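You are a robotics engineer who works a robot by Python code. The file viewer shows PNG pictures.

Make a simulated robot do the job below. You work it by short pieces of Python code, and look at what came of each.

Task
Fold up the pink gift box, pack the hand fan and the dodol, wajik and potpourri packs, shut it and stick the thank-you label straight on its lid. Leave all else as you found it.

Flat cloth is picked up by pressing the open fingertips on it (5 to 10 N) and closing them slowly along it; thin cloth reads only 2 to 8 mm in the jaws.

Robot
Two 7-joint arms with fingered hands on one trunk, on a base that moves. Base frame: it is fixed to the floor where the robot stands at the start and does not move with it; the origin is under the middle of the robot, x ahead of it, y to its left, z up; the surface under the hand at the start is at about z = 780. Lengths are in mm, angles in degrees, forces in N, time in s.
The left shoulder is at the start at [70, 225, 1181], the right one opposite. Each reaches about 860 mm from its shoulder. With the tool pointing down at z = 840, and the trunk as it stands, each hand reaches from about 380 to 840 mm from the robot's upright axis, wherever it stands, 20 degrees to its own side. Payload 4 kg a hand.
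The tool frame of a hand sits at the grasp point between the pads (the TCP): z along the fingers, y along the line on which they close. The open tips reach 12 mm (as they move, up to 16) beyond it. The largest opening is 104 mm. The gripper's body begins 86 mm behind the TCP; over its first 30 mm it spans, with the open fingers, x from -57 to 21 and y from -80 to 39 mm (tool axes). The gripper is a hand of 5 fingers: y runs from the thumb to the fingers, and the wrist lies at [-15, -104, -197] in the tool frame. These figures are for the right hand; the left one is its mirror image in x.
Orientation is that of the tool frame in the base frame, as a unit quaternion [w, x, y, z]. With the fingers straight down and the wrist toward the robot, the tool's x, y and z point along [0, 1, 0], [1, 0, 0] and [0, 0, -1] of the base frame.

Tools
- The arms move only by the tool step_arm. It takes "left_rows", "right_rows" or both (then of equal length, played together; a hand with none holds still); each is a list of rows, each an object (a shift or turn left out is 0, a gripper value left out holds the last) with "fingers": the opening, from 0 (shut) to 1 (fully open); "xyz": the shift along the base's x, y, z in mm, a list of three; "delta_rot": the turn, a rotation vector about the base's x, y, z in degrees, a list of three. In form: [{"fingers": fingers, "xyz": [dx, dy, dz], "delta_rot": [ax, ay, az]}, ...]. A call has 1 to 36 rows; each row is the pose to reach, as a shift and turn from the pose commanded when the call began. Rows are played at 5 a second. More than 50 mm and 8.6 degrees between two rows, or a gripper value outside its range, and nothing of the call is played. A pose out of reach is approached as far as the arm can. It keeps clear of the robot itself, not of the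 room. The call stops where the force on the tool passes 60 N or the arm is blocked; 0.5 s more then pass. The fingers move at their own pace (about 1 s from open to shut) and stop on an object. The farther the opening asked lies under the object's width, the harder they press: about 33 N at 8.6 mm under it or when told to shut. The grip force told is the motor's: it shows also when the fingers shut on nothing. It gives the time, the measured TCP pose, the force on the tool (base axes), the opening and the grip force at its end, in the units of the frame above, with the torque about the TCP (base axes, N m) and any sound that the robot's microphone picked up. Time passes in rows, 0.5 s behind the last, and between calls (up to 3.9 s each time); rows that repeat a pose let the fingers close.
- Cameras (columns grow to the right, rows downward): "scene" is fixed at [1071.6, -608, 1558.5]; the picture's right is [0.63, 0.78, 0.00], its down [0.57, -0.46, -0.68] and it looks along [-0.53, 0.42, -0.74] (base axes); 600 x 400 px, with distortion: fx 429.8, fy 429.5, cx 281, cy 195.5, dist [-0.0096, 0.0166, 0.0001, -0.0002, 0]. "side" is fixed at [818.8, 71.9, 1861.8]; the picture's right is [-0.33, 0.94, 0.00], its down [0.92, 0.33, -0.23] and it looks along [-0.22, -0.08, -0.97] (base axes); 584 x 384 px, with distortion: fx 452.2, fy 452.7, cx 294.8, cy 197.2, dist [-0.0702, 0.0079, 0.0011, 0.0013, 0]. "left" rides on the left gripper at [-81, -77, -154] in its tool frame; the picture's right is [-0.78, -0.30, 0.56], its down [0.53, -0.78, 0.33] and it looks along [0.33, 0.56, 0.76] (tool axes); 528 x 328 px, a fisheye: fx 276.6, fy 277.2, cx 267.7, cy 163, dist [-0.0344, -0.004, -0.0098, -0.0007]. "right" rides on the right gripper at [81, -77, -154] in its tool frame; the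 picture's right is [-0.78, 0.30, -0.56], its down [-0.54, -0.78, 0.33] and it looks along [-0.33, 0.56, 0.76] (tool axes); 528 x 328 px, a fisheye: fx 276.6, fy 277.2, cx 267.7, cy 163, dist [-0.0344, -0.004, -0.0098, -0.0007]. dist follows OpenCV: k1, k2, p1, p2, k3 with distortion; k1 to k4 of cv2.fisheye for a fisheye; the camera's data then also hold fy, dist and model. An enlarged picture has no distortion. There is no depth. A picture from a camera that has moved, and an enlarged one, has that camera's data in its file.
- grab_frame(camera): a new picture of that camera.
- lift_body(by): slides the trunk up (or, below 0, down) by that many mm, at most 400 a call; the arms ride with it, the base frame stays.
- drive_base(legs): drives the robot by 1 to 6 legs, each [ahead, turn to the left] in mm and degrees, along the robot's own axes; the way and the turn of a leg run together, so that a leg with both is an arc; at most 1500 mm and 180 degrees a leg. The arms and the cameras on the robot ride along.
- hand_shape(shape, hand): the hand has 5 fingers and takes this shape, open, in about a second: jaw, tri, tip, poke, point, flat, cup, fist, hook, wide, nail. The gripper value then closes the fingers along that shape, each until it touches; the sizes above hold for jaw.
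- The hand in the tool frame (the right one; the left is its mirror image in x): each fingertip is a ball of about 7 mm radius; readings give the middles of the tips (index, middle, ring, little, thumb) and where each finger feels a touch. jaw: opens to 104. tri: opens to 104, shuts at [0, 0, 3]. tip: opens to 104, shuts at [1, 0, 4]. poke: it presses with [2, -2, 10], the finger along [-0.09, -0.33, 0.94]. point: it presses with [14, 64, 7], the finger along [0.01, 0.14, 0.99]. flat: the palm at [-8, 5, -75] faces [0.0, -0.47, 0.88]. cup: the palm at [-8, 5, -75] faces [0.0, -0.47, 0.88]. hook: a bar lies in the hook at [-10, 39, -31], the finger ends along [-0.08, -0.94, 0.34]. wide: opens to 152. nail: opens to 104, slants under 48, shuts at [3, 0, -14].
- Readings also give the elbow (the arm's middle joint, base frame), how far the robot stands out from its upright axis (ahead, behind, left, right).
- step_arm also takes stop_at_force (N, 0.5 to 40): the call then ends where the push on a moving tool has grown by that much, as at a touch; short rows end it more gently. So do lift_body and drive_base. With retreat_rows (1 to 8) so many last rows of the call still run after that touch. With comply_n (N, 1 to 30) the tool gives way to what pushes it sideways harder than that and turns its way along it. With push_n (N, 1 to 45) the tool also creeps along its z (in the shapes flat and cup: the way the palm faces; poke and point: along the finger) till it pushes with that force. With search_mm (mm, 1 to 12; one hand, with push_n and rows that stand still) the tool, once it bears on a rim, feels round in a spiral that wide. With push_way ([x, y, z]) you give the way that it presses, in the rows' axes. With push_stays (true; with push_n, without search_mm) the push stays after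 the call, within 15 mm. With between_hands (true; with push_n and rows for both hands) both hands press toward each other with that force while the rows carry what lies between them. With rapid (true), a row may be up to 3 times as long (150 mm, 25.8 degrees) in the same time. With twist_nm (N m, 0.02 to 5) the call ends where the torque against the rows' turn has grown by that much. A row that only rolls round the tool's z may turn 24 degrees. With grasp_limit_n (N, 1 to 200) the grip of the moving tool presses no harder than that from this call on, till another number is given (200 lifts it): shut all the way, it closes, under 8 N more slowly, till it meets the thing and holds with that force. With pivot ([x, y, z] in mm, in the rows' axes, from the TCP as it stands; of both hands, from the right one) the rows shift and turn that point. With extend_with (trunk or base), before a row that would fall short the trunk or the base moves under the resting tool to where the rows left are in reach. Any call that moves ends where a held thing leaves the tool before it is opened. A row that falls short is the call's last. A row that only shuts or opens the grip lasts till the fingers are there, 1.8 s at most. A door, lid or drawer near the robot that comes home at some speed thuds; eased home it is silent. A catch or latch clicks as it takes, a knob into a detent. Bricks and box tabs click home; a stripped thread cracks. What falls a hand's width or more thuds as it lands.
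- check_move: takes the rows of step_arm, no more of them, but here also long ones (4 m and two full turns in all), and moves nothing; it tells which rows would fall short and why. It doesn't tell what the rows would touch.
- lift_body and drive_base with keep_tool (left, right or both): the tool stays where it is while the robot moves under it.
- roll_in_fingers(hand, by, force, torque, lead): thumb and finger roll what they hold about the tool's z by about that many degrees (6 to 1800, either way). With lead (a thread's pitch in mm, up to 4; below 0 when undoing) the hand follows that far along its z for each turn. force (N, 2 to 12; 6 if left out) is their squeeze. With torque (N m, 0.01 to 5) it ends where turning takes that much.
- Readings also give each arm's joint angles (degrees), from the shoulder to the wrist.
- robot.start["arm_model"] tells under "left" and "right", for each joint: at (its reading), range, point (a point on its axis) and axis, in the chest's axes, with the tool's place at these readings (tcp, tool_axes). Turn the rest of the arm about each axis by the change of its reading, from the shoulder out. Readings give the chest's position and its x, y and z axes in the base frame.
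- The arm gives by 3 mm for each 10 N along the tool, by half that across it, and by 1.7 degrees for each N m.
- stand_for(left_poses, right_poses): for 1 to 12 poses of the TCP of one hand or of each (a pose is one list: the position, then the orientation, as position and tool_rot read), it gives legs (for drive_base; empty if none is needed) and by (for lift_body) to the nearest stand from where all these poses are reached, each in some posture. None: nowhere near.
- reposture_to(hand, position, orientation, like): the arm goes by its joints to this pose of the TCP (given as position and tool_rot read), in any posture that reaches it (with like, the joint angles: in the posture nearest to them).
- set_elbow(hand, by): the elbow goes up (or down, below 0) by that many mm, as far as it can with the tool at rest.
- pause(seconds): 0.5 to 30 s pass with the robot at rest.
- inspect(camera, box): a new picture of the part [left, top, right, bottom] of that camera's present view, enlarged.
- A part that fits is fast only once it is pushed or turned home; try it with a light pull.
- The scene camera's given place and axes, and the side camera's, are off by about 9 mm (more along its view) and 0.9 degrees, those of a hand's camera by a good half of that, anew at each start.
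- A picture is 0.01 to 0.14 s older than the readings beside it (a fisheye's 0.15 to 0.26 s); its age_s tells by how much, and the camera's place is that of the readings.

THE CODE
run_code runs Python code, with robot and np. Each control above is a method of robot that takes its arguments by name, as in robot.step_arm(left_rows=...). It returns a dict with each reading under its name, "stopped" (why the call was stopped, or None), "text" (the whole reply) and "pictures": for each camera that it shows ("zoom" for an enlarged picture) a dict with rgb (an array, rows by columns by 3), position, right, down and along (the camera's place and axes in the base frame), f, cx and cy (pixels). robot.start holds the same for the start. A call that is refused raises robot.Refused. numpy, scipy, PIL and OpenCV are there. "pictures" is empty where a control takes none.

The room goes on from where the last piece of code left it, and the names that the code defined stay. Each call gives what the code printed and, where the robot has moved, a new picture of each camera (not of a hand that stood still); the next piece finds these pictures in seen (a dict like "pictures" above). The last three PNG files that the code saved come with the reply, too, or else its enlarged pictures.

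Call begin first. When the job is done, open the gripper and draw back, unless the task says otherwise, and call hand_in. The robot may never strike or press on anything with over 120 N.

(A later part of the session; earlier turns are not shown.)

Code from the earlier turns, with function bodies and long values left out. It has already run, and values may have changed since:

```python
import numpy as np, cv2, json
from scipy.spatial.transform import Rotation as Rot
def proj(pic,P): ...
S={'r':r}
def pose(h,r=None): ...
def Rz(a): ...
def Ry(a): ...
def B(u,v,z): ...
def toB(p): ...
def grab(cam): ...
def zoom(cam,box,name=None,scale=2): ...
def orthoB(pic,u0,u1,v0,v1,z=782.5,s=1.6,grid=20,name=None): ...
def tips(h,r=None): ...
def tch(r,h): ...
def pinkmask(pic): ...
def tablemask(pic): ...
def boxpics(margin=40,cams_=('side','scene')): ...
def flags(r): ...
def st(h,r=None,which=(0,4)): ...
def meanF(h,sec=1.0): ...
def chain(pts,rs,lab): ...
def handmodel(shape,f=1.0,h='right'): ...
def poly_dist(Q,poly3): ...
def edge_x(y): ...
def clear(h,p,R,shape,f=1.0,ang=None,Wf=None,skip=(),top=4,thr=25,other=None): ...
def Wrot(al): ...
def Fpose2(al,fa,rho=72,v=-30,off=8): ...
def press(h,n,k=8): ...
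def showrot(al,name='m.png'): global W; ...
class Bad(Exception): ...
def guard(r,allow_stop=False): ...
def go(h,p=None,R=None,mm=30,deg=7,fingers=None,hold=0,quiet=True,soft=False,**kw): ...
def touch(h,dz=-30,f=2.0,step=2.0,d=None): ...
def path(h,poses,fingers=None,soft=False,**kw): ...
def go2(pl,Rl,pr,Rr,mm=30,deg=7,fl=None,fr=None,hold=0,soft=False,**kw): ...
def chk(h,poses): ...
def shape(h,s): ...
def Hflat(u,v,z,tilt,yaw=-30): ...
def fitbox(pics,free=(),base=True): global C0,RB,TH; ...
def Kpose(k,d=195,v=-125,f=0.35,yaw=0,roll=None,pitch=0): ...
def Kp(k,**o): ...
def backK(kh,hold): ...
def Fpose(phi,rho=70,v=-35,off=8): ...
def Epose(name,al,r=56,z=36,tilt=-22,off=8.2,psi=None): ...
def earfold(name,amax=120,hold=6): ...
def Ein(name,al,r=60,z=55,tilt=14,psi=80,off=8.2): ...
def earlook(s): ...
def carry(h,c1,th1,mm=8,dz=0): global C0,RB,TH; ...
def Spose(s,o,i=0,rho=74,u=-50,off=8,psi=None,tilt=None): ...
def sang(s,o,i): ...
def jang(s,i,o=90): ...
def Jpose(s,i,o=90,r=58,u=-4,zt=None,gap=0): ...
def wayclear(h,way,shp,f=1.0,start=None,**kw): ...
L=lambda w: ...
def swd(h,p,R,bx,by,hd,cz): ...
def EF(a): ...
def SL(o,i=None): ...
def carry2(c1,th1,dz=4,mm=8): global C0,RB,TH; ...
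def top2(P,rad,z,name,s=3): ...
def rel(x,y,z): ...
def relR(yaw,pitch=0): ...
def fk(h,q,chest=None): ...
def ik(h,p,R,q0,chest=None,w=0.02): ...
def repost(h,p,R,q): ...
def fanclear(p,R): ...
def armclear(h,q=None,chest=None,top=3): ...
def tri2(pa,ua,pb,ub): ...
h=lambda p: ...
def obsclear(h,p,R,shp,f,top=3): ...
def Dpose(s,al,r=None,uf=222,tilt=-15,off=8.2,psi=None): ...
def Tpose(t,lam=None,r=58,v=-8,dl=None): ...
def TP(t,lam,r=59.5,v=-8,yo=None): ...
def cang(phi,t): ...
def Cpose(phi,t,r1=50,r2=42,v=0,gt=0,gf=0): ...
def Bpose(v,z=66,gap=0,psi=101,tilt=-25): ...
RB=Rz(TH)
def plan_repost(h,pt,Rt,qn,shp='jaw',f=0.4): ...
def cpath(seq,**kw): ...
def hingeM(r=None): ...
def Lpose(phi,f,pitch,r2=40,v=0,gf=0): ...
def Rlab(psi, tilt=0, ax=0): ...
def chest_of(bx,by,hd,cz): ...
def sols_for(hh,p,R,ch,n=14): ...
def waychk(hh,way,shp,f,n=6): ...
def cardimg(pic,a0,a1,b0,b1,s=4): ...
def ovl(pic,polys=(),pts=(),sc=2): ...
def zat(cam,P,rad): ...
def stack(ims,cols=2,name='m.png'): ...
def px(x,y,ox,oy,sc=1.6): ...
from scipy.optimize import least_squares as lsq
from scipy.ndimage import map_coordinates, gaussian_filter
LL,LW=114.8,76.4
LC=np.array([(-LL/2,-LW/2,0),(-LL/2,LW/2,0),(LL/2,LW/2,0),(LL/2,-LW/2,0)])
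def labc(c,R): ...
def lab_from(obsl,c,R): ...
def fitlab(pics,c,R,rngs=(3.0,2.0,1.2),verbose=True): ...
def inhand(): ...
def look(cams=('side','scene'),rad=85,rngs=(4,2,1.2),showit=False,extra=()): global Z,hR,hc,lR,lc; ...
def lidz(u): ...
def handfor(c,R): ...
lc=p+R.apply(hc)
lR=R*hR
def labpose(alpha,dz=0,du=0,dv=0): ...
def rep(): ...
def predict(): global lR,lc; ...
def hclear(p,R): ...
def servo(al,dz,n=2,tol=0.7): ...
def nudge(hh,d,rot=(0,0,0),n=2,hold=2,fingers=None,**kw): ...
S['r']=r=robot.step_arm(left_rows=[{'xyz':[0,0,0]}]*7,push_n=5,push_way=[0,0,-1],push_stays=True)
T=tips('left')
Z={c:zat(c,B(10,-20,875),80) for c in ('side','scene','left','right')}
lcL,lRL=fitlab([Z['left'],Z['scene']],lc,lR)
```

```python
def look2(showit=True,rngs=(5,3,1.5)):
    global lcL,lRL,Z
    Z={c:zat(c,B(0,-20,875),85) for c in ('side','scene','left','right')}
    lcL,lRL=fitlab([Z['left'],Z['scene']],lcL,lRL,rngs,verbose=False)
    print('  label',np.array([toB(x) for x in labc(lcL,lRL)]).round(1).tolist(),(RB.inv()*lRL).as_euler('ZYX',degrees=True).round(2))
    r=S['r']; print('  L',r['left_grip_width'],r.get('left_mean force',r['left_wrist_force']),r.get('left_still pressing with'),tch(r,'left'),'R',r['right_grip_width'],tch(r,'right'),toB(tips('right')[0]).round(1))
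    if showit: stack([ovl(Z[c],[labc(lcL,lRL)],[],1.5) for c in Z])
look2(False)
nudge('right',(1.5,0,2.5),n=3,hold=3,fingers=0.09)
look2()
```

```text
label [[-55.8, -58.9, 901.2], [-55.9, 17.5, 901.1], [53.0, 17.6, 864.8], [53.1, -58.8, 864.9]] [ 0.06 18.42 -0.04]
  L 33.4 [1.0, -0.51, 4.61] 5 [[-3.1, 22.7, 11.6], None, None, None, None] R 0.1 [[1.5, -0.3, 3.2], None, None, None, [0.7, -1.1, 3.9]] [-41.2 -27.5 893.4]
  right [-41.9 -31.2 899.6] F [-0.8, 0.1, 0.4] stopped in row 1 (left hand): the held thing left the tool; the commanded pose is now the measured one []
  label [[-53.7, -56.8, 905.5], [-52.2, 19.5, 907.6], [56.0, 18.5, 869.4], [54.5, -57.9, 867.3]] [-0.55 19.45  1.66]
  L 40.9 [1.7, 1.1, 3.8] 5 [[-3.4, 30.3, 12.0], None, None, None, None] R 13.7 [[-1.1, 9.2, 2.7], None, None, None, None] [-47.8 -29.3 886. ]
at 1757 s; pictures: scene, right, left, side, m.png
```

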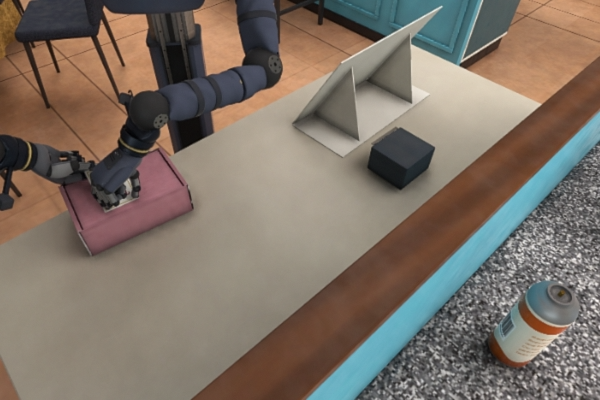

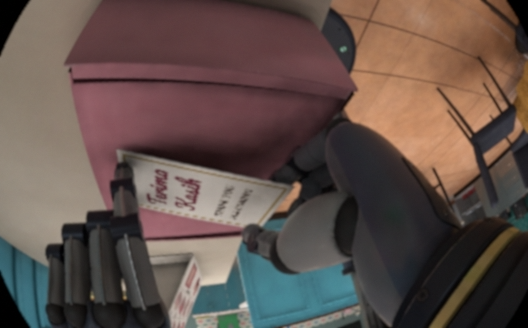

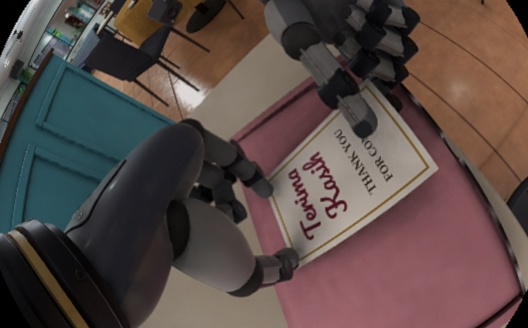

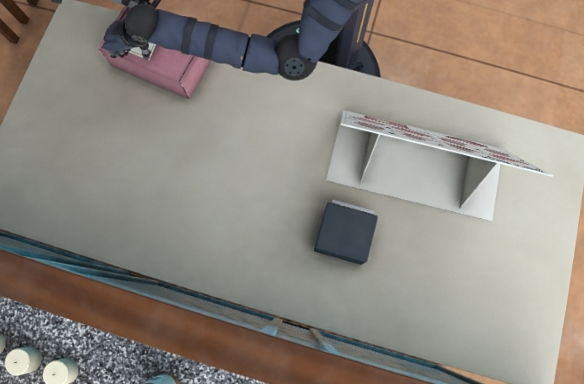

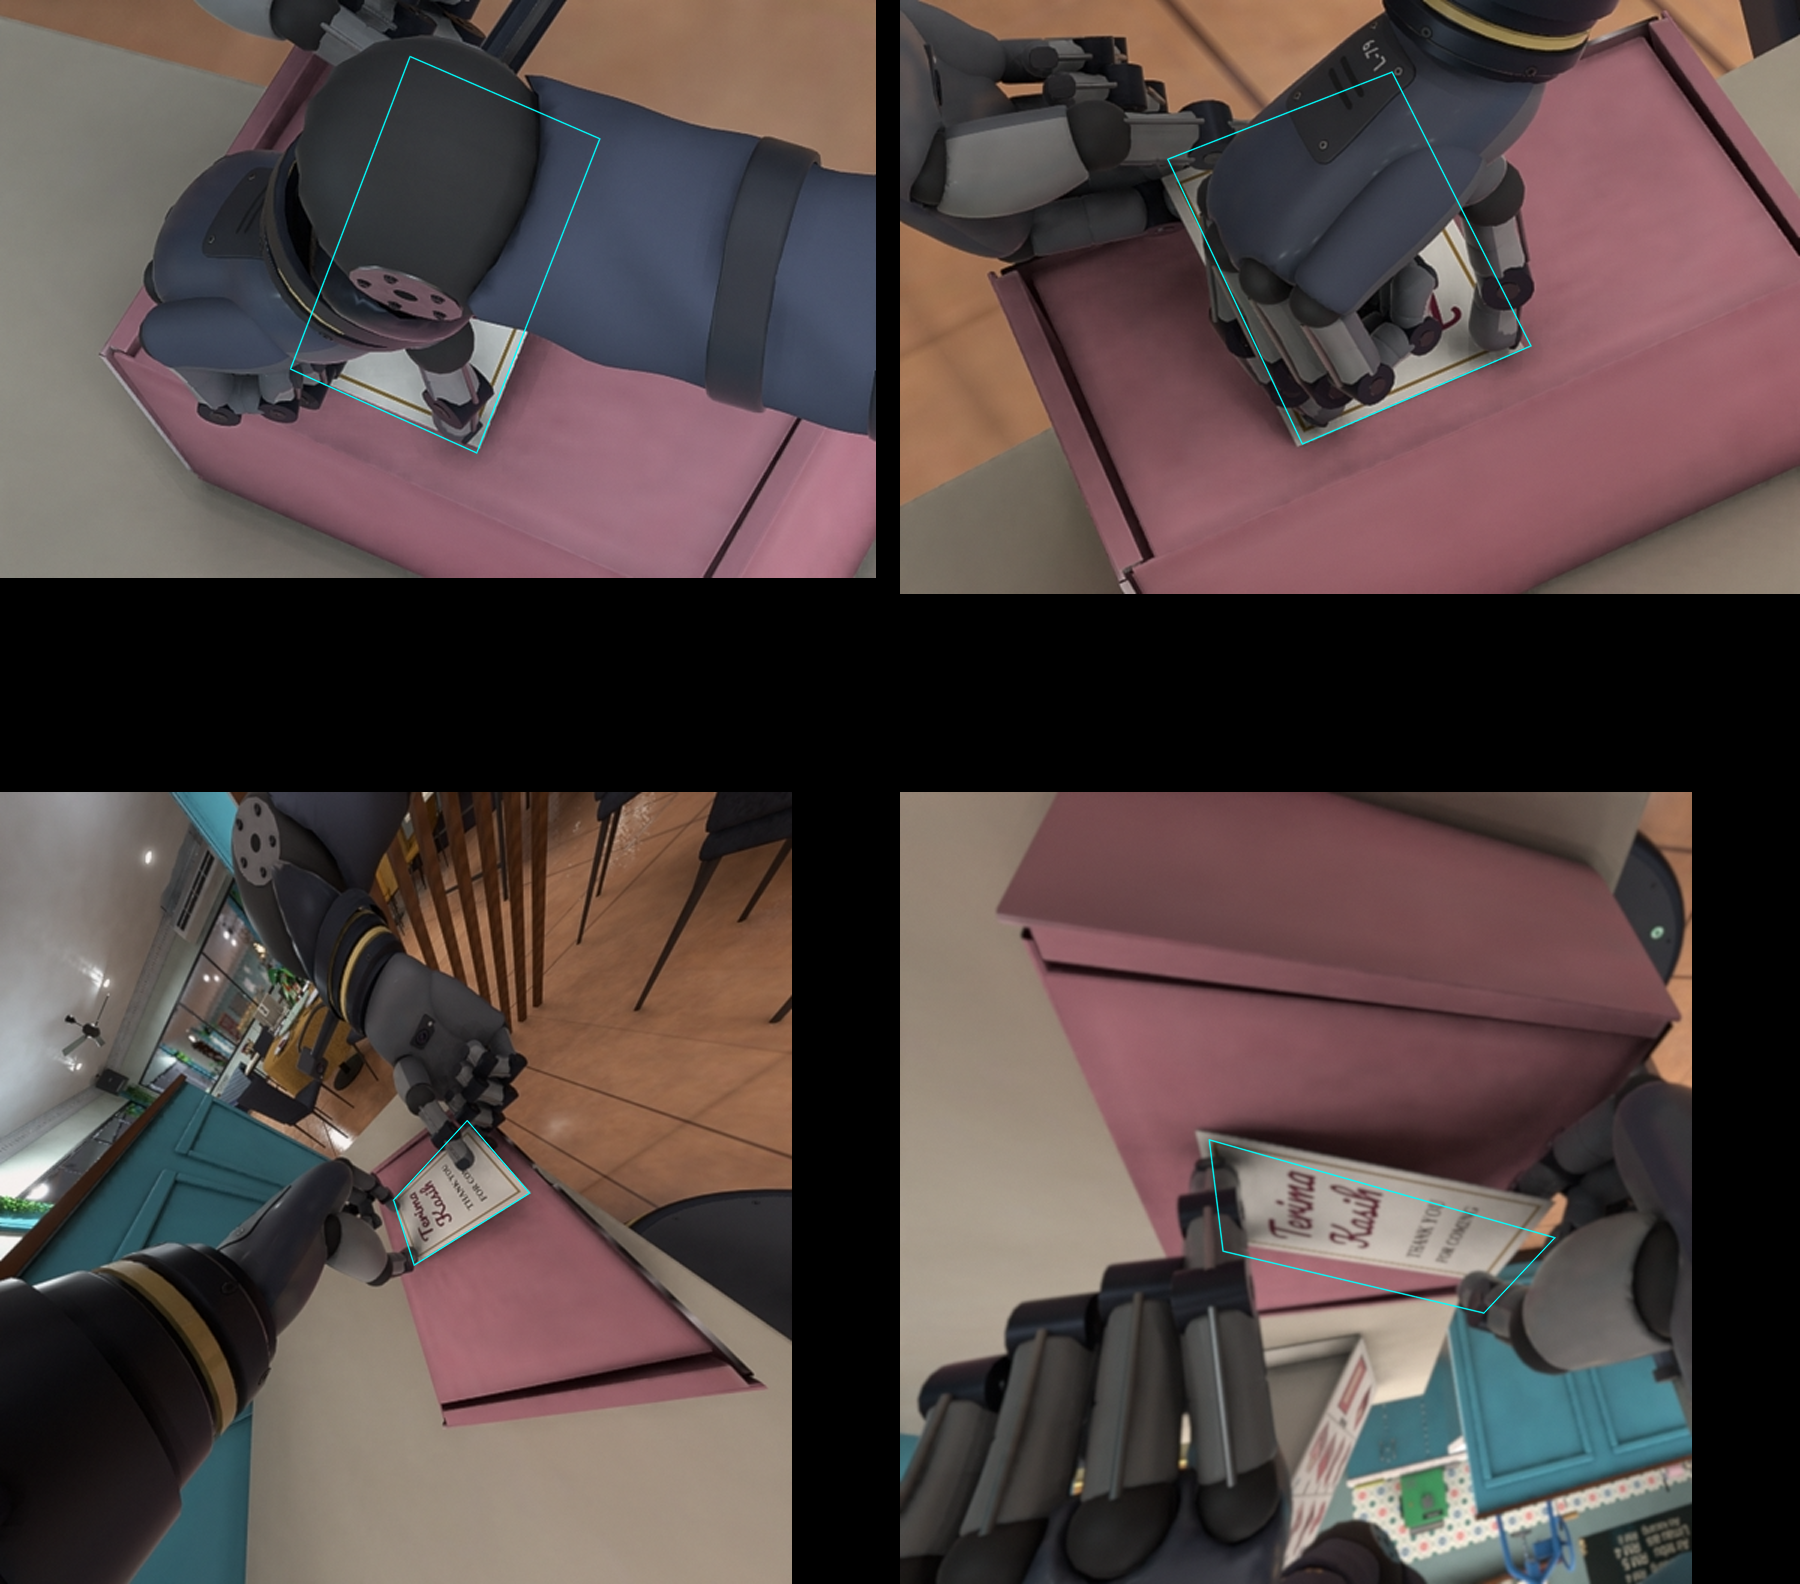

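```python
def zbox(cam,P,m=8):
    pic=grab(cam); uv=proj(pic,np.array(P)); H,Wd=pic['rgb'].shape[:2]
    b=[max(0,int(uv[:,0].min()-m)),max(0,int(uv[:,1].min()-m)),min(Wd,int(uv[:,0].max()+m)),min(H,int(uv[:,1].max()+m))]
    return zoom(cam,b)
def hingepose(x):
    R=RB*Rz(x[2])*Ry(x[3]); return B(x[0],x[1],866.9)-R.apply([LL/2,0,0]),R
def edgepts(pics,c,R,rg):
    data=[]
    for ip,pic in enumerate(pics):
        G=gaussian_filter(pic['rgb'][...,1].astype(float),0.8); rgb=pic['rgb'].astype(float)
        H,Wd=G.shape; cen=proj(pic,c[None])[0]; mmpp=np.linalg.norm(c-np.array(pic['position']))/pic['f']
        for k in range(4):
            t=np.linspace(.04,.96,30); loc=LC[k]+t[:,None]*(LC[(k+1)%4]-LC[k])
            uv=proj(pic,c+R.apply(loc)); d=np.gradient(uv,axis=0); n=np.c_[d[:,1],-d[:,0]]; n/=np.linalg.norm(n,axis=1)[:,None]
            n*=np.sign(((uv-cen)*n).sum(1))[:,None]; s=np.arange(-rg/mmpp-3,rg/mmpp+3.01,0.25)
            for j in range(len(t)):
                P=uv[j]+s[:,None]*n[j]
                if P.min()<1 or P[:,0].max()>Wd-2 or P[:,1].max()>H-2: continue
                I=map_coordinates(G,[P[:,1],P[:,0]],order=1); g=-np.gradient(I,0.25)
                pk=[i for i in range(10,len(g)-10) if g[i]>=g[i-1] and g[i]>g[i+1] and g[i]>5]
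                for i in pk[::-1]:
                    o=rgb[int(round(P[i+10,1])),int(round(P[i+10,0]))]; a=rgb[int(round(P[i-7,1])),int(round(P[i-7,0]))]
                    if o[0]>1.12*o[1] and o[2]>0.95*o[1] and a[1]>0.85*a[0] and a[1]>100:
                        data.append((ip,loc[j],P[i],n[j],mmpp)); break
    return [np.array([d[i] for d in data]) for i in range(5)]
def fithinge(pics,x,rngs=(6,3,1.5)):
    for rg in rngs:
        ids,Lc,U,N,M=edgepts(pics,*hingepose(x),rg)
        def f(x):
            c,R=hingepose(x); Pw=c+R.apply(Lc); out=np.zeros(len(ids))
            for ip,pic in enumerate(pics):
                m=ids==ip
                if m.any(): out[m]=((proj(pic,Pw[m])-U[m])*N[m]).sum(1)*M[m]
            return out
        x=lsq(f,x,loss='cauchy',f_scale=0.6).x
    print('  far edge u,v,yaw,slope',x.round(2),'n',[int((ids==i).sum()) for i in range(len(pics))],'med',np.median(abs(f(x))).round(2))
    return x
xh=np.array([55.2,-20.3,0.5,15.])
def look3(showit=True):
    global xh,Z
    Q=labc(*hingepose(xh))
    Z={'side':zat('side',B(0,-20,875),80),'scene':zat('scene',B(0,-20,875),80),'left':zbox('left',Q,22),'right':zbox('right',Q,25)}
    xh=fithinge([Z['left'],Z['scene'],Z['side']],xh)
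    r=S['r']; print('  L',r['left_grip_width'],r.get('left_mean force',r['left_wrist_force']),r.get('left_still pressing with'),tch(r,'left'),'R',r['right_grip_width'],tch(r,'right'),toB(tips('right')[0]).round(1))
    if showit: stack([ovl(Z[c],[labc(*hingepose(xh))],[],1.5) for c in Z])
look3()
print(S['r']['text'])
```

```text
far edge u,v,yaw,slope [ 53.66 -20.8    1.27  14.46] n [67, 36, 29] med 0.24
  L 40.9 [1.7, 1.1, 3.8] 5 [[-3.4, 30.3, 12.0], None, None, None, None] R 13.7 [[-1.1, 9.2, 2.7], None, None, None, None] [-47.8 -29.3 886. ]
t: 1756.4
left_position: [378.3, -488.2, 880.7]
left_tool_rot: [-0.001, 0.999, -0.054, 0.0]
left_wrist_force: [1.7, 1.1, 3.8]
left_still pressing with: 5
left_moment: [-0.11, -0.01, 0.01]
left_grip_width: 40.9
left_gripper_force: 0.0
left_shape: tip
left_fingertips: [[0.0, 27.3, 4.4], [9.9, -4.4, -47.8], [25.1, -6.9, -56.5], [36.5, -7.6, -61.8], [-0.4, -29.4, 3.4]]
left_touch: [[-3.4, 30.3, 12.0], -, -, -, -]
left_joint angles: [40.0, 5.4, -50.1, 80.4, 43.2, -67.3, -15.7]
left_elbow: [348.3, -85.0, 1021.0]
right_position: [285.3, -489.4, 899.6]
right_tool_rot: [-0.619, 0.726, -0.295, -0.054]
right_wrist_force: [-0.8, 0.1, 0.4]
right_moment: [0.03, -0.01, 0.02]
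right_grip_width: 13.7
right_gripper_force: 0.0
right_shape: tip
right_fingertips: [[0.4, 14.5, 3.8], [-8.5, -3.6, -50.6], [-25.5, -6.6, -58.1], [-36.2, -7.3, -62.1], [0.0, -13.4, 2.8]]
right_touch: [[-1.1, 9.2, 2.7], -, -, -, -]
right_joint angles: [48.4, 43.0, -64.9, 79.7, -72.8, 86.5, -62.2]
right_elbow: [-33.0, -643.6, 1106.4]
right joints allow a turn about the tool's z of: [60.0, -100.0]
trunk travel left (down, up): [-764.0, 176.0]
robot x, y, heading: [-29.6, -133.8, -32.4]
stands out: [598.0, 270.0, 316.0, 514.0]
chest position: [-26.4, -133.8, 1268.8]
chest axes: [[0.8464, -0.5325, 0.0004], [0.5325, 0.8464, -0.0003], [-0.0002, 0.0004, 1.0]]
stopped in row 1 (left hand): the held thing left the tool; the commanded pose is now the measured one
at 1757 s; pictures: m.png
```

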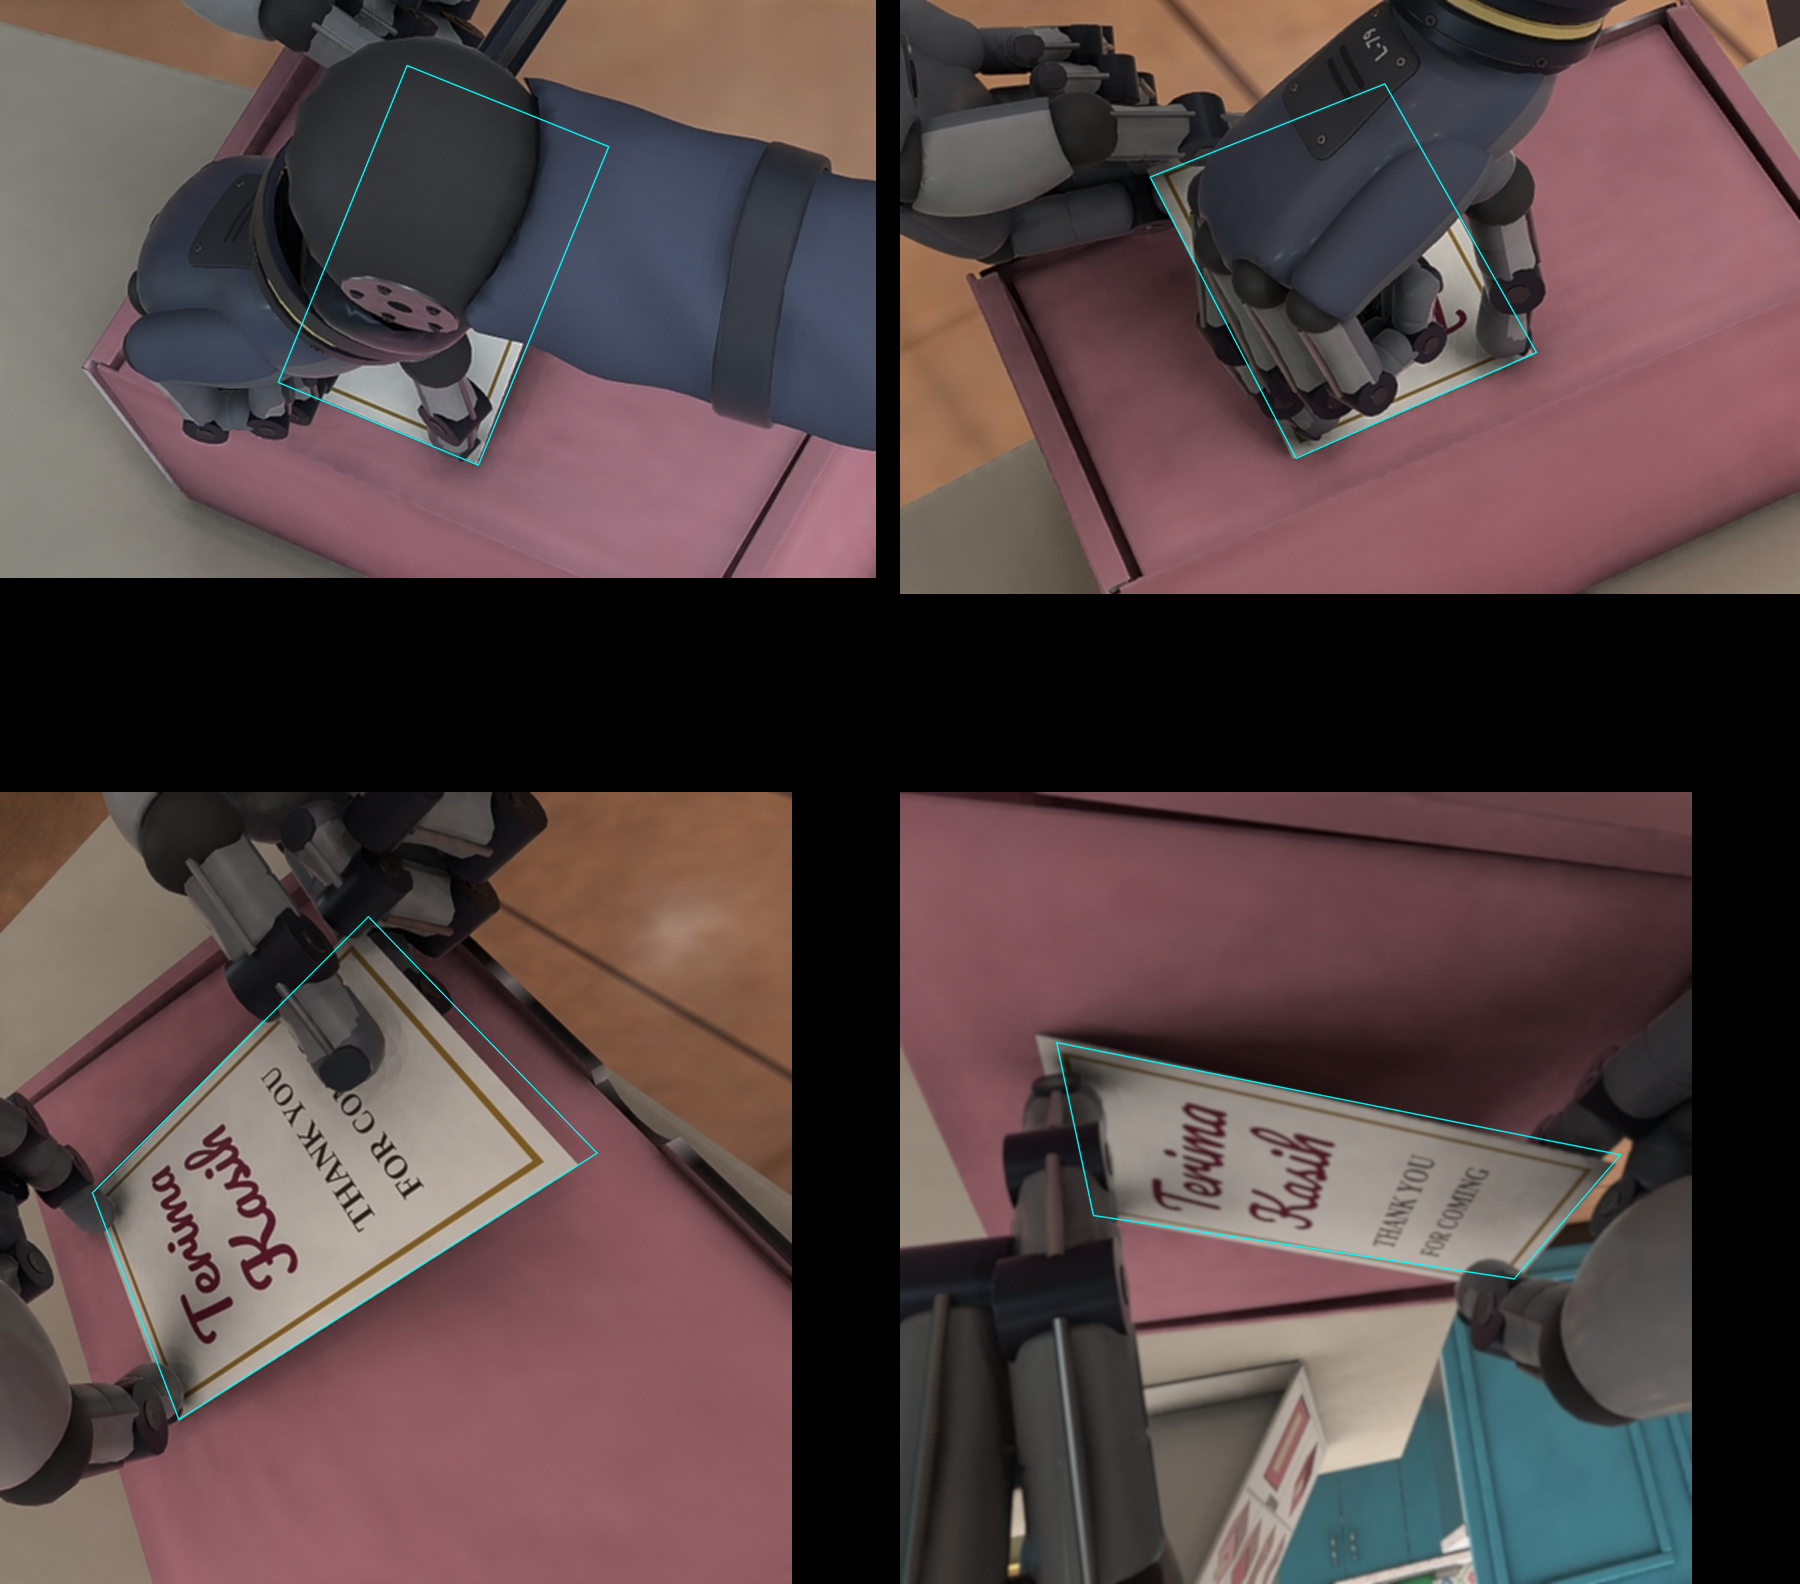

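```python
ps=boxpics()
ims=[np.array(orthoB(pic,20,90,-130,130,z=866.9,s=6.5,grid=20)) for pic in ps]
stack(ims,cols=1)
for nm in (['scene','side'],['scene'],['left']):
    fithinge([Z[c] for c in nm],xh)
```

```text
far edge u,v,yaw,slope [ 53.52 -21.4    1.08  16.9 ] n [34, 31] med 0.15
  far edge u,v,yaw,slope [ 53.71 -21.04   1.18  11.08] n [35] med 0.07
  far edge u,v,yaw,slope [ 56.77 -20.32   1.1   15.03] n [85] med 0.19
at 1757 s; pictures: m.png
```

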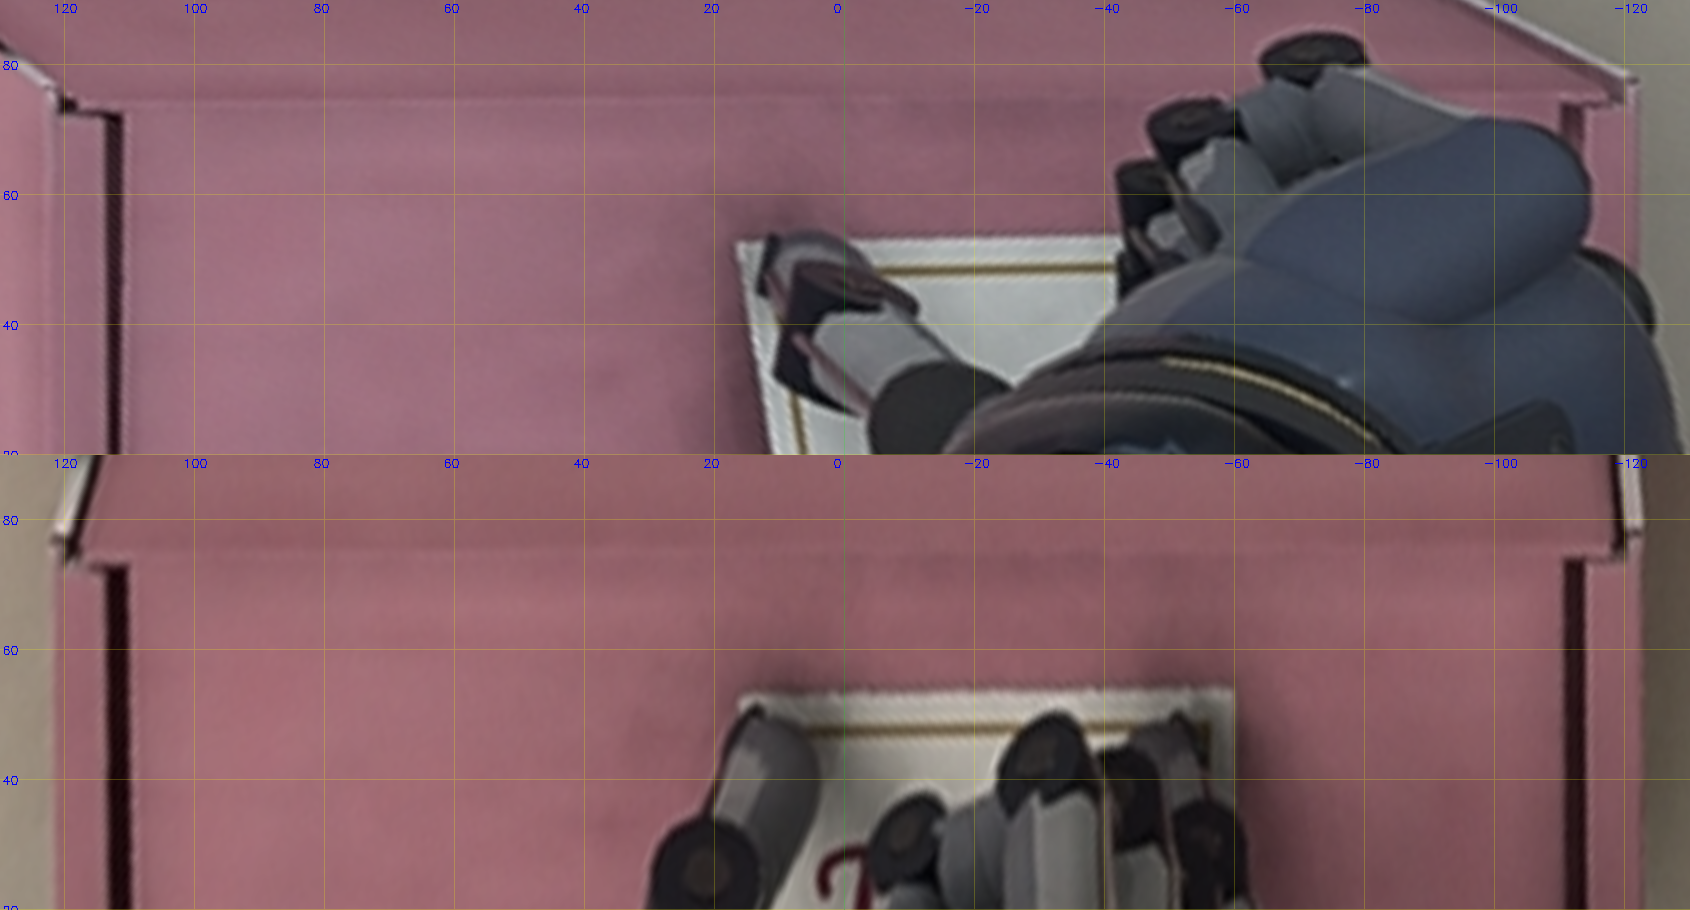

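```python
def hclear(p,R,f=0.13):
    P,Rr,lab=handmodel('tip',f,'right')
    Q=np.array([toB(x) for x in p+R.apply(P)])
    top=np.where((Q[:,0]<-70)|(abs(Q[:,1])>108),867,lidz(Q[:,0]))
    dx=np.maximum(abs(Q[:,0]+1.5)-78,0); dy=np.maximum(abs(Q[:,1])-123,0); dzz=np.maximum(Q[:,2]-top,0)
    d=np.sqrt(dx**2+dy**2+dzz**2)-Rr; i=np.argsort(d)[:3]
    return [(lab[k],round(float(d[k]),1),Q[k].round().tolist()) for k in i]
p,R=pose('right'); print(hclear(p,R))
ct=tips('right')[0]+[0,0,6]
for du,dz,a in [(-4,-2,-5),(-8,-5,-10),(-12,-8,-14),(-22,-9,-14)]:
    dR=Rot.from_rotvec(RB.apply([np.radians(a),0,0])); pt=ct+RB.apply([du,0,dz])+dR.apply(p-ct); Rt=dR*R
    print(du,dz,a,hclear(pt,Rt),chk('right',[(pt,Rt)]))
def rstep(d,a,n=4):
    p,R=pose('right'); ct=tips('right')[0]+[0,0,6]
    dR=Rot.from_rotvec(RB.apply([np.radians(a),0,0])); dd=RB.inv().apply(ct+dR.apply(p-ct)-p)+np.array(d,float)
    return nudge('right',dd,rot=(a,0,0),n=n,hold=2)
rstep((-3,1.2,-1.5),-5); look3(); print(hclear(*pose('right')))
```

```text
[('mi1', 7.7, [-71.0, -61.0, 883.0]), ('mi0', 9.2, [-72.0, -68.0, 884.0]), ('mi0', 10.5, [-73.0, -75.0, 886.0])]
-4 -2 -5 [('mi1', 8.5, [-75.0, -62.0, 884.0]), ('mi0', 10.5, [-76.0, -68.0, 886.0]), ('mi0', 12.5, [-77.0, -75.0, 888.0])] every row is in reach
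-8 -5 -10 [('mi1', 8.3, [-79.0, -62.0, 883.0]), ('ixT', 10.9, [-55.0, -30.0, 882.0]), ('mi0', 11.0, [-80.0, -68.0, 886.0])] every row is in reach
-12 -8 -14 [('mi1', 7.9, [-83.0, -62.0, 883.0]), ('ixT', 8.2, [-59.0, -31.0, 879.0]), ('ix2', 9.0, [-60.0, -38.0, 880.0])] every row is in reach
-22 -9 -14 [('ix2', 4.4, [-70.0, -38.0, 879.0]), ('ix2', 5.3, [-71.0, -46.0, 880.0]), ('ix1', 6.5, [-73.0, -55.0, 881.0])] every row is in reach
  right [-44.7 -28.5 899.3] F [-0.04, -0.14, -0.5] None []
  far edge u,v,yaw,slope [ 53.41 -21.35   1.12  15.66] n [67, 37, 30] med 0.1
  L 42.9 [1.14, -0.58, 4.92] 5 [[-2.0, 30.7, 11.9], None, None, None, None] R 9.0 [[0.4, 6.0, 1.5], None, None, None, None] [-48.3 -27.3 887.3]
[('mi1', 10.0, [-74.0, -60.0, 885.0]), ('mi0', 12.1, [-75.0, -66.0, 887.0]), ('mi0', 14.1, [-76.0, -73.0, 889.0])]
at 1759 s; pictures: scene, right, side, m.png
```

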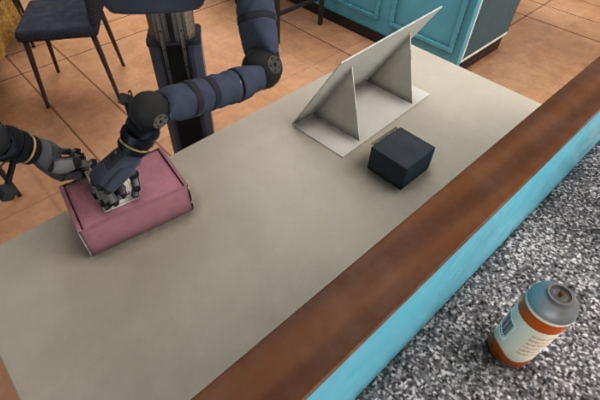

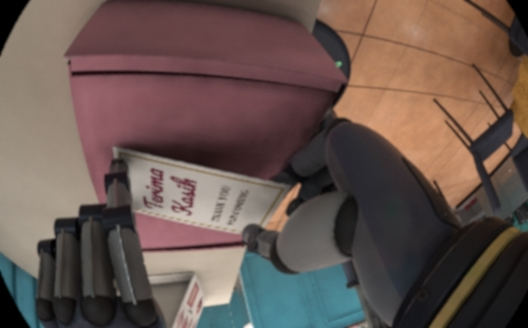

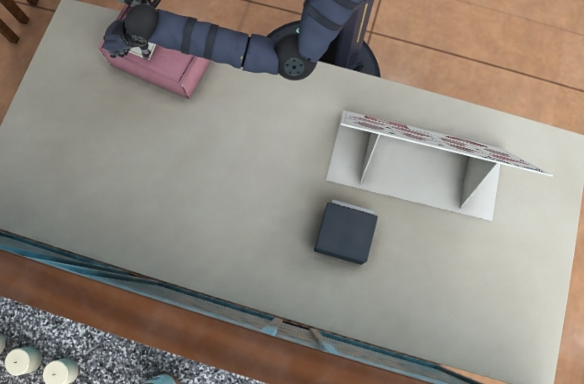

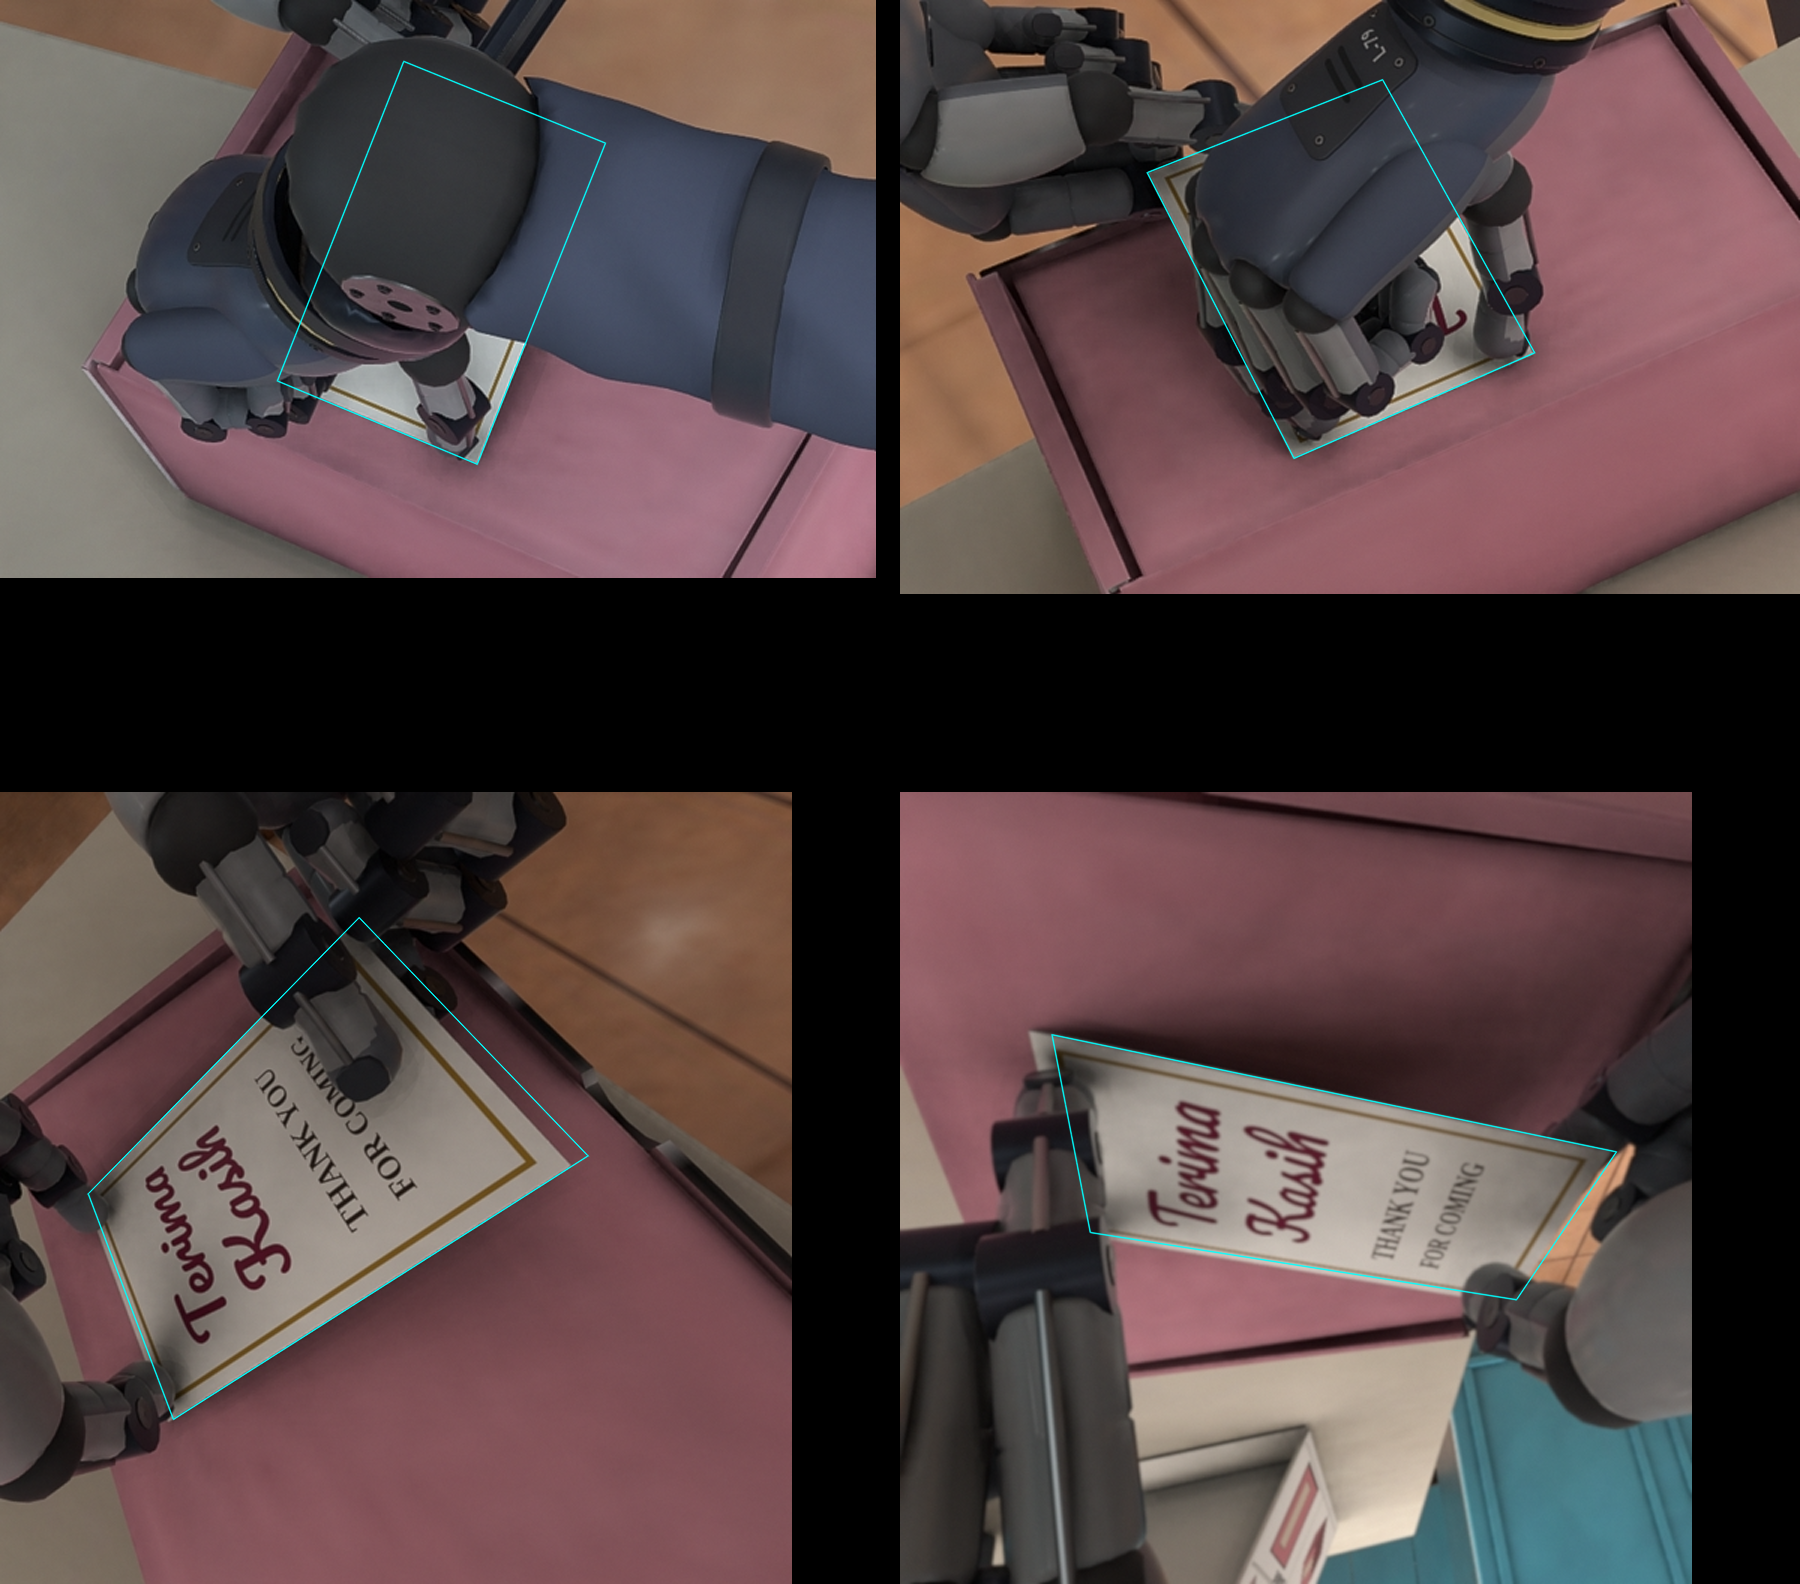

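```python
rstep((-3,1.2,-4),-5); xh[3]-=2.2; look3(False); print(hclear(*pose('right')))
if abs(xh[2]-0.7)<1.2 and not S['r']['stopped']:
    rstep((-3,1.0,-5),-4); xh[3]-=2.6; look3(); print(hclear(*pose('right')))
```

```text
right [-46.2 -25.7 895.6] F [0.0, 0.11, -0.18] None []
  far edge u,v,yaw,slope [ 53.29 -21.12   0.93  13.09] n [62, 36, 30] med 0.1
  L 42.7 [1.18, -1.48, 4.45] 5 [[-3.6, 29.3, 12.5], None, None, None, None] R 7.9 [[-0.5, 5.9, 1.6], None, None, None, None] [-49.9 -25.6 883.6]
[('mi1', 9.1, [-75.0, -58.0, 884.0]), ('ixT', 11.6, [-51.0, -26.0, 882.0]), ('mi0', 11.7, [-76.0, -64.0, 887.0])]
  right [-49.  -25.5 891. ] F [0.17, 0.13, -0.05] None []
  far edge u,v,yaw,slope [ 53.15 -20.97   1.06  10.14] n [55, 34, 30] med 0.08
  L 42.7 [0.96, -1.15, 4.43] 5 [[-2.2, 29.8, 12.2], None, None, None, None] R 11.1 [[0.2, 5.8, 0.7], None, None, None, None] [-52.7 -26.2 879. ]
[('mi1', 6.7, [-78.0, -58.0, 882.0]), ('ixT', 7.1, [-54.0, -27.0, 878.0]), ('ix2', 8.1, [-55.0, -35.0, 879.0])]
at 1762 s; pictures: scene, right, side, m.png
```

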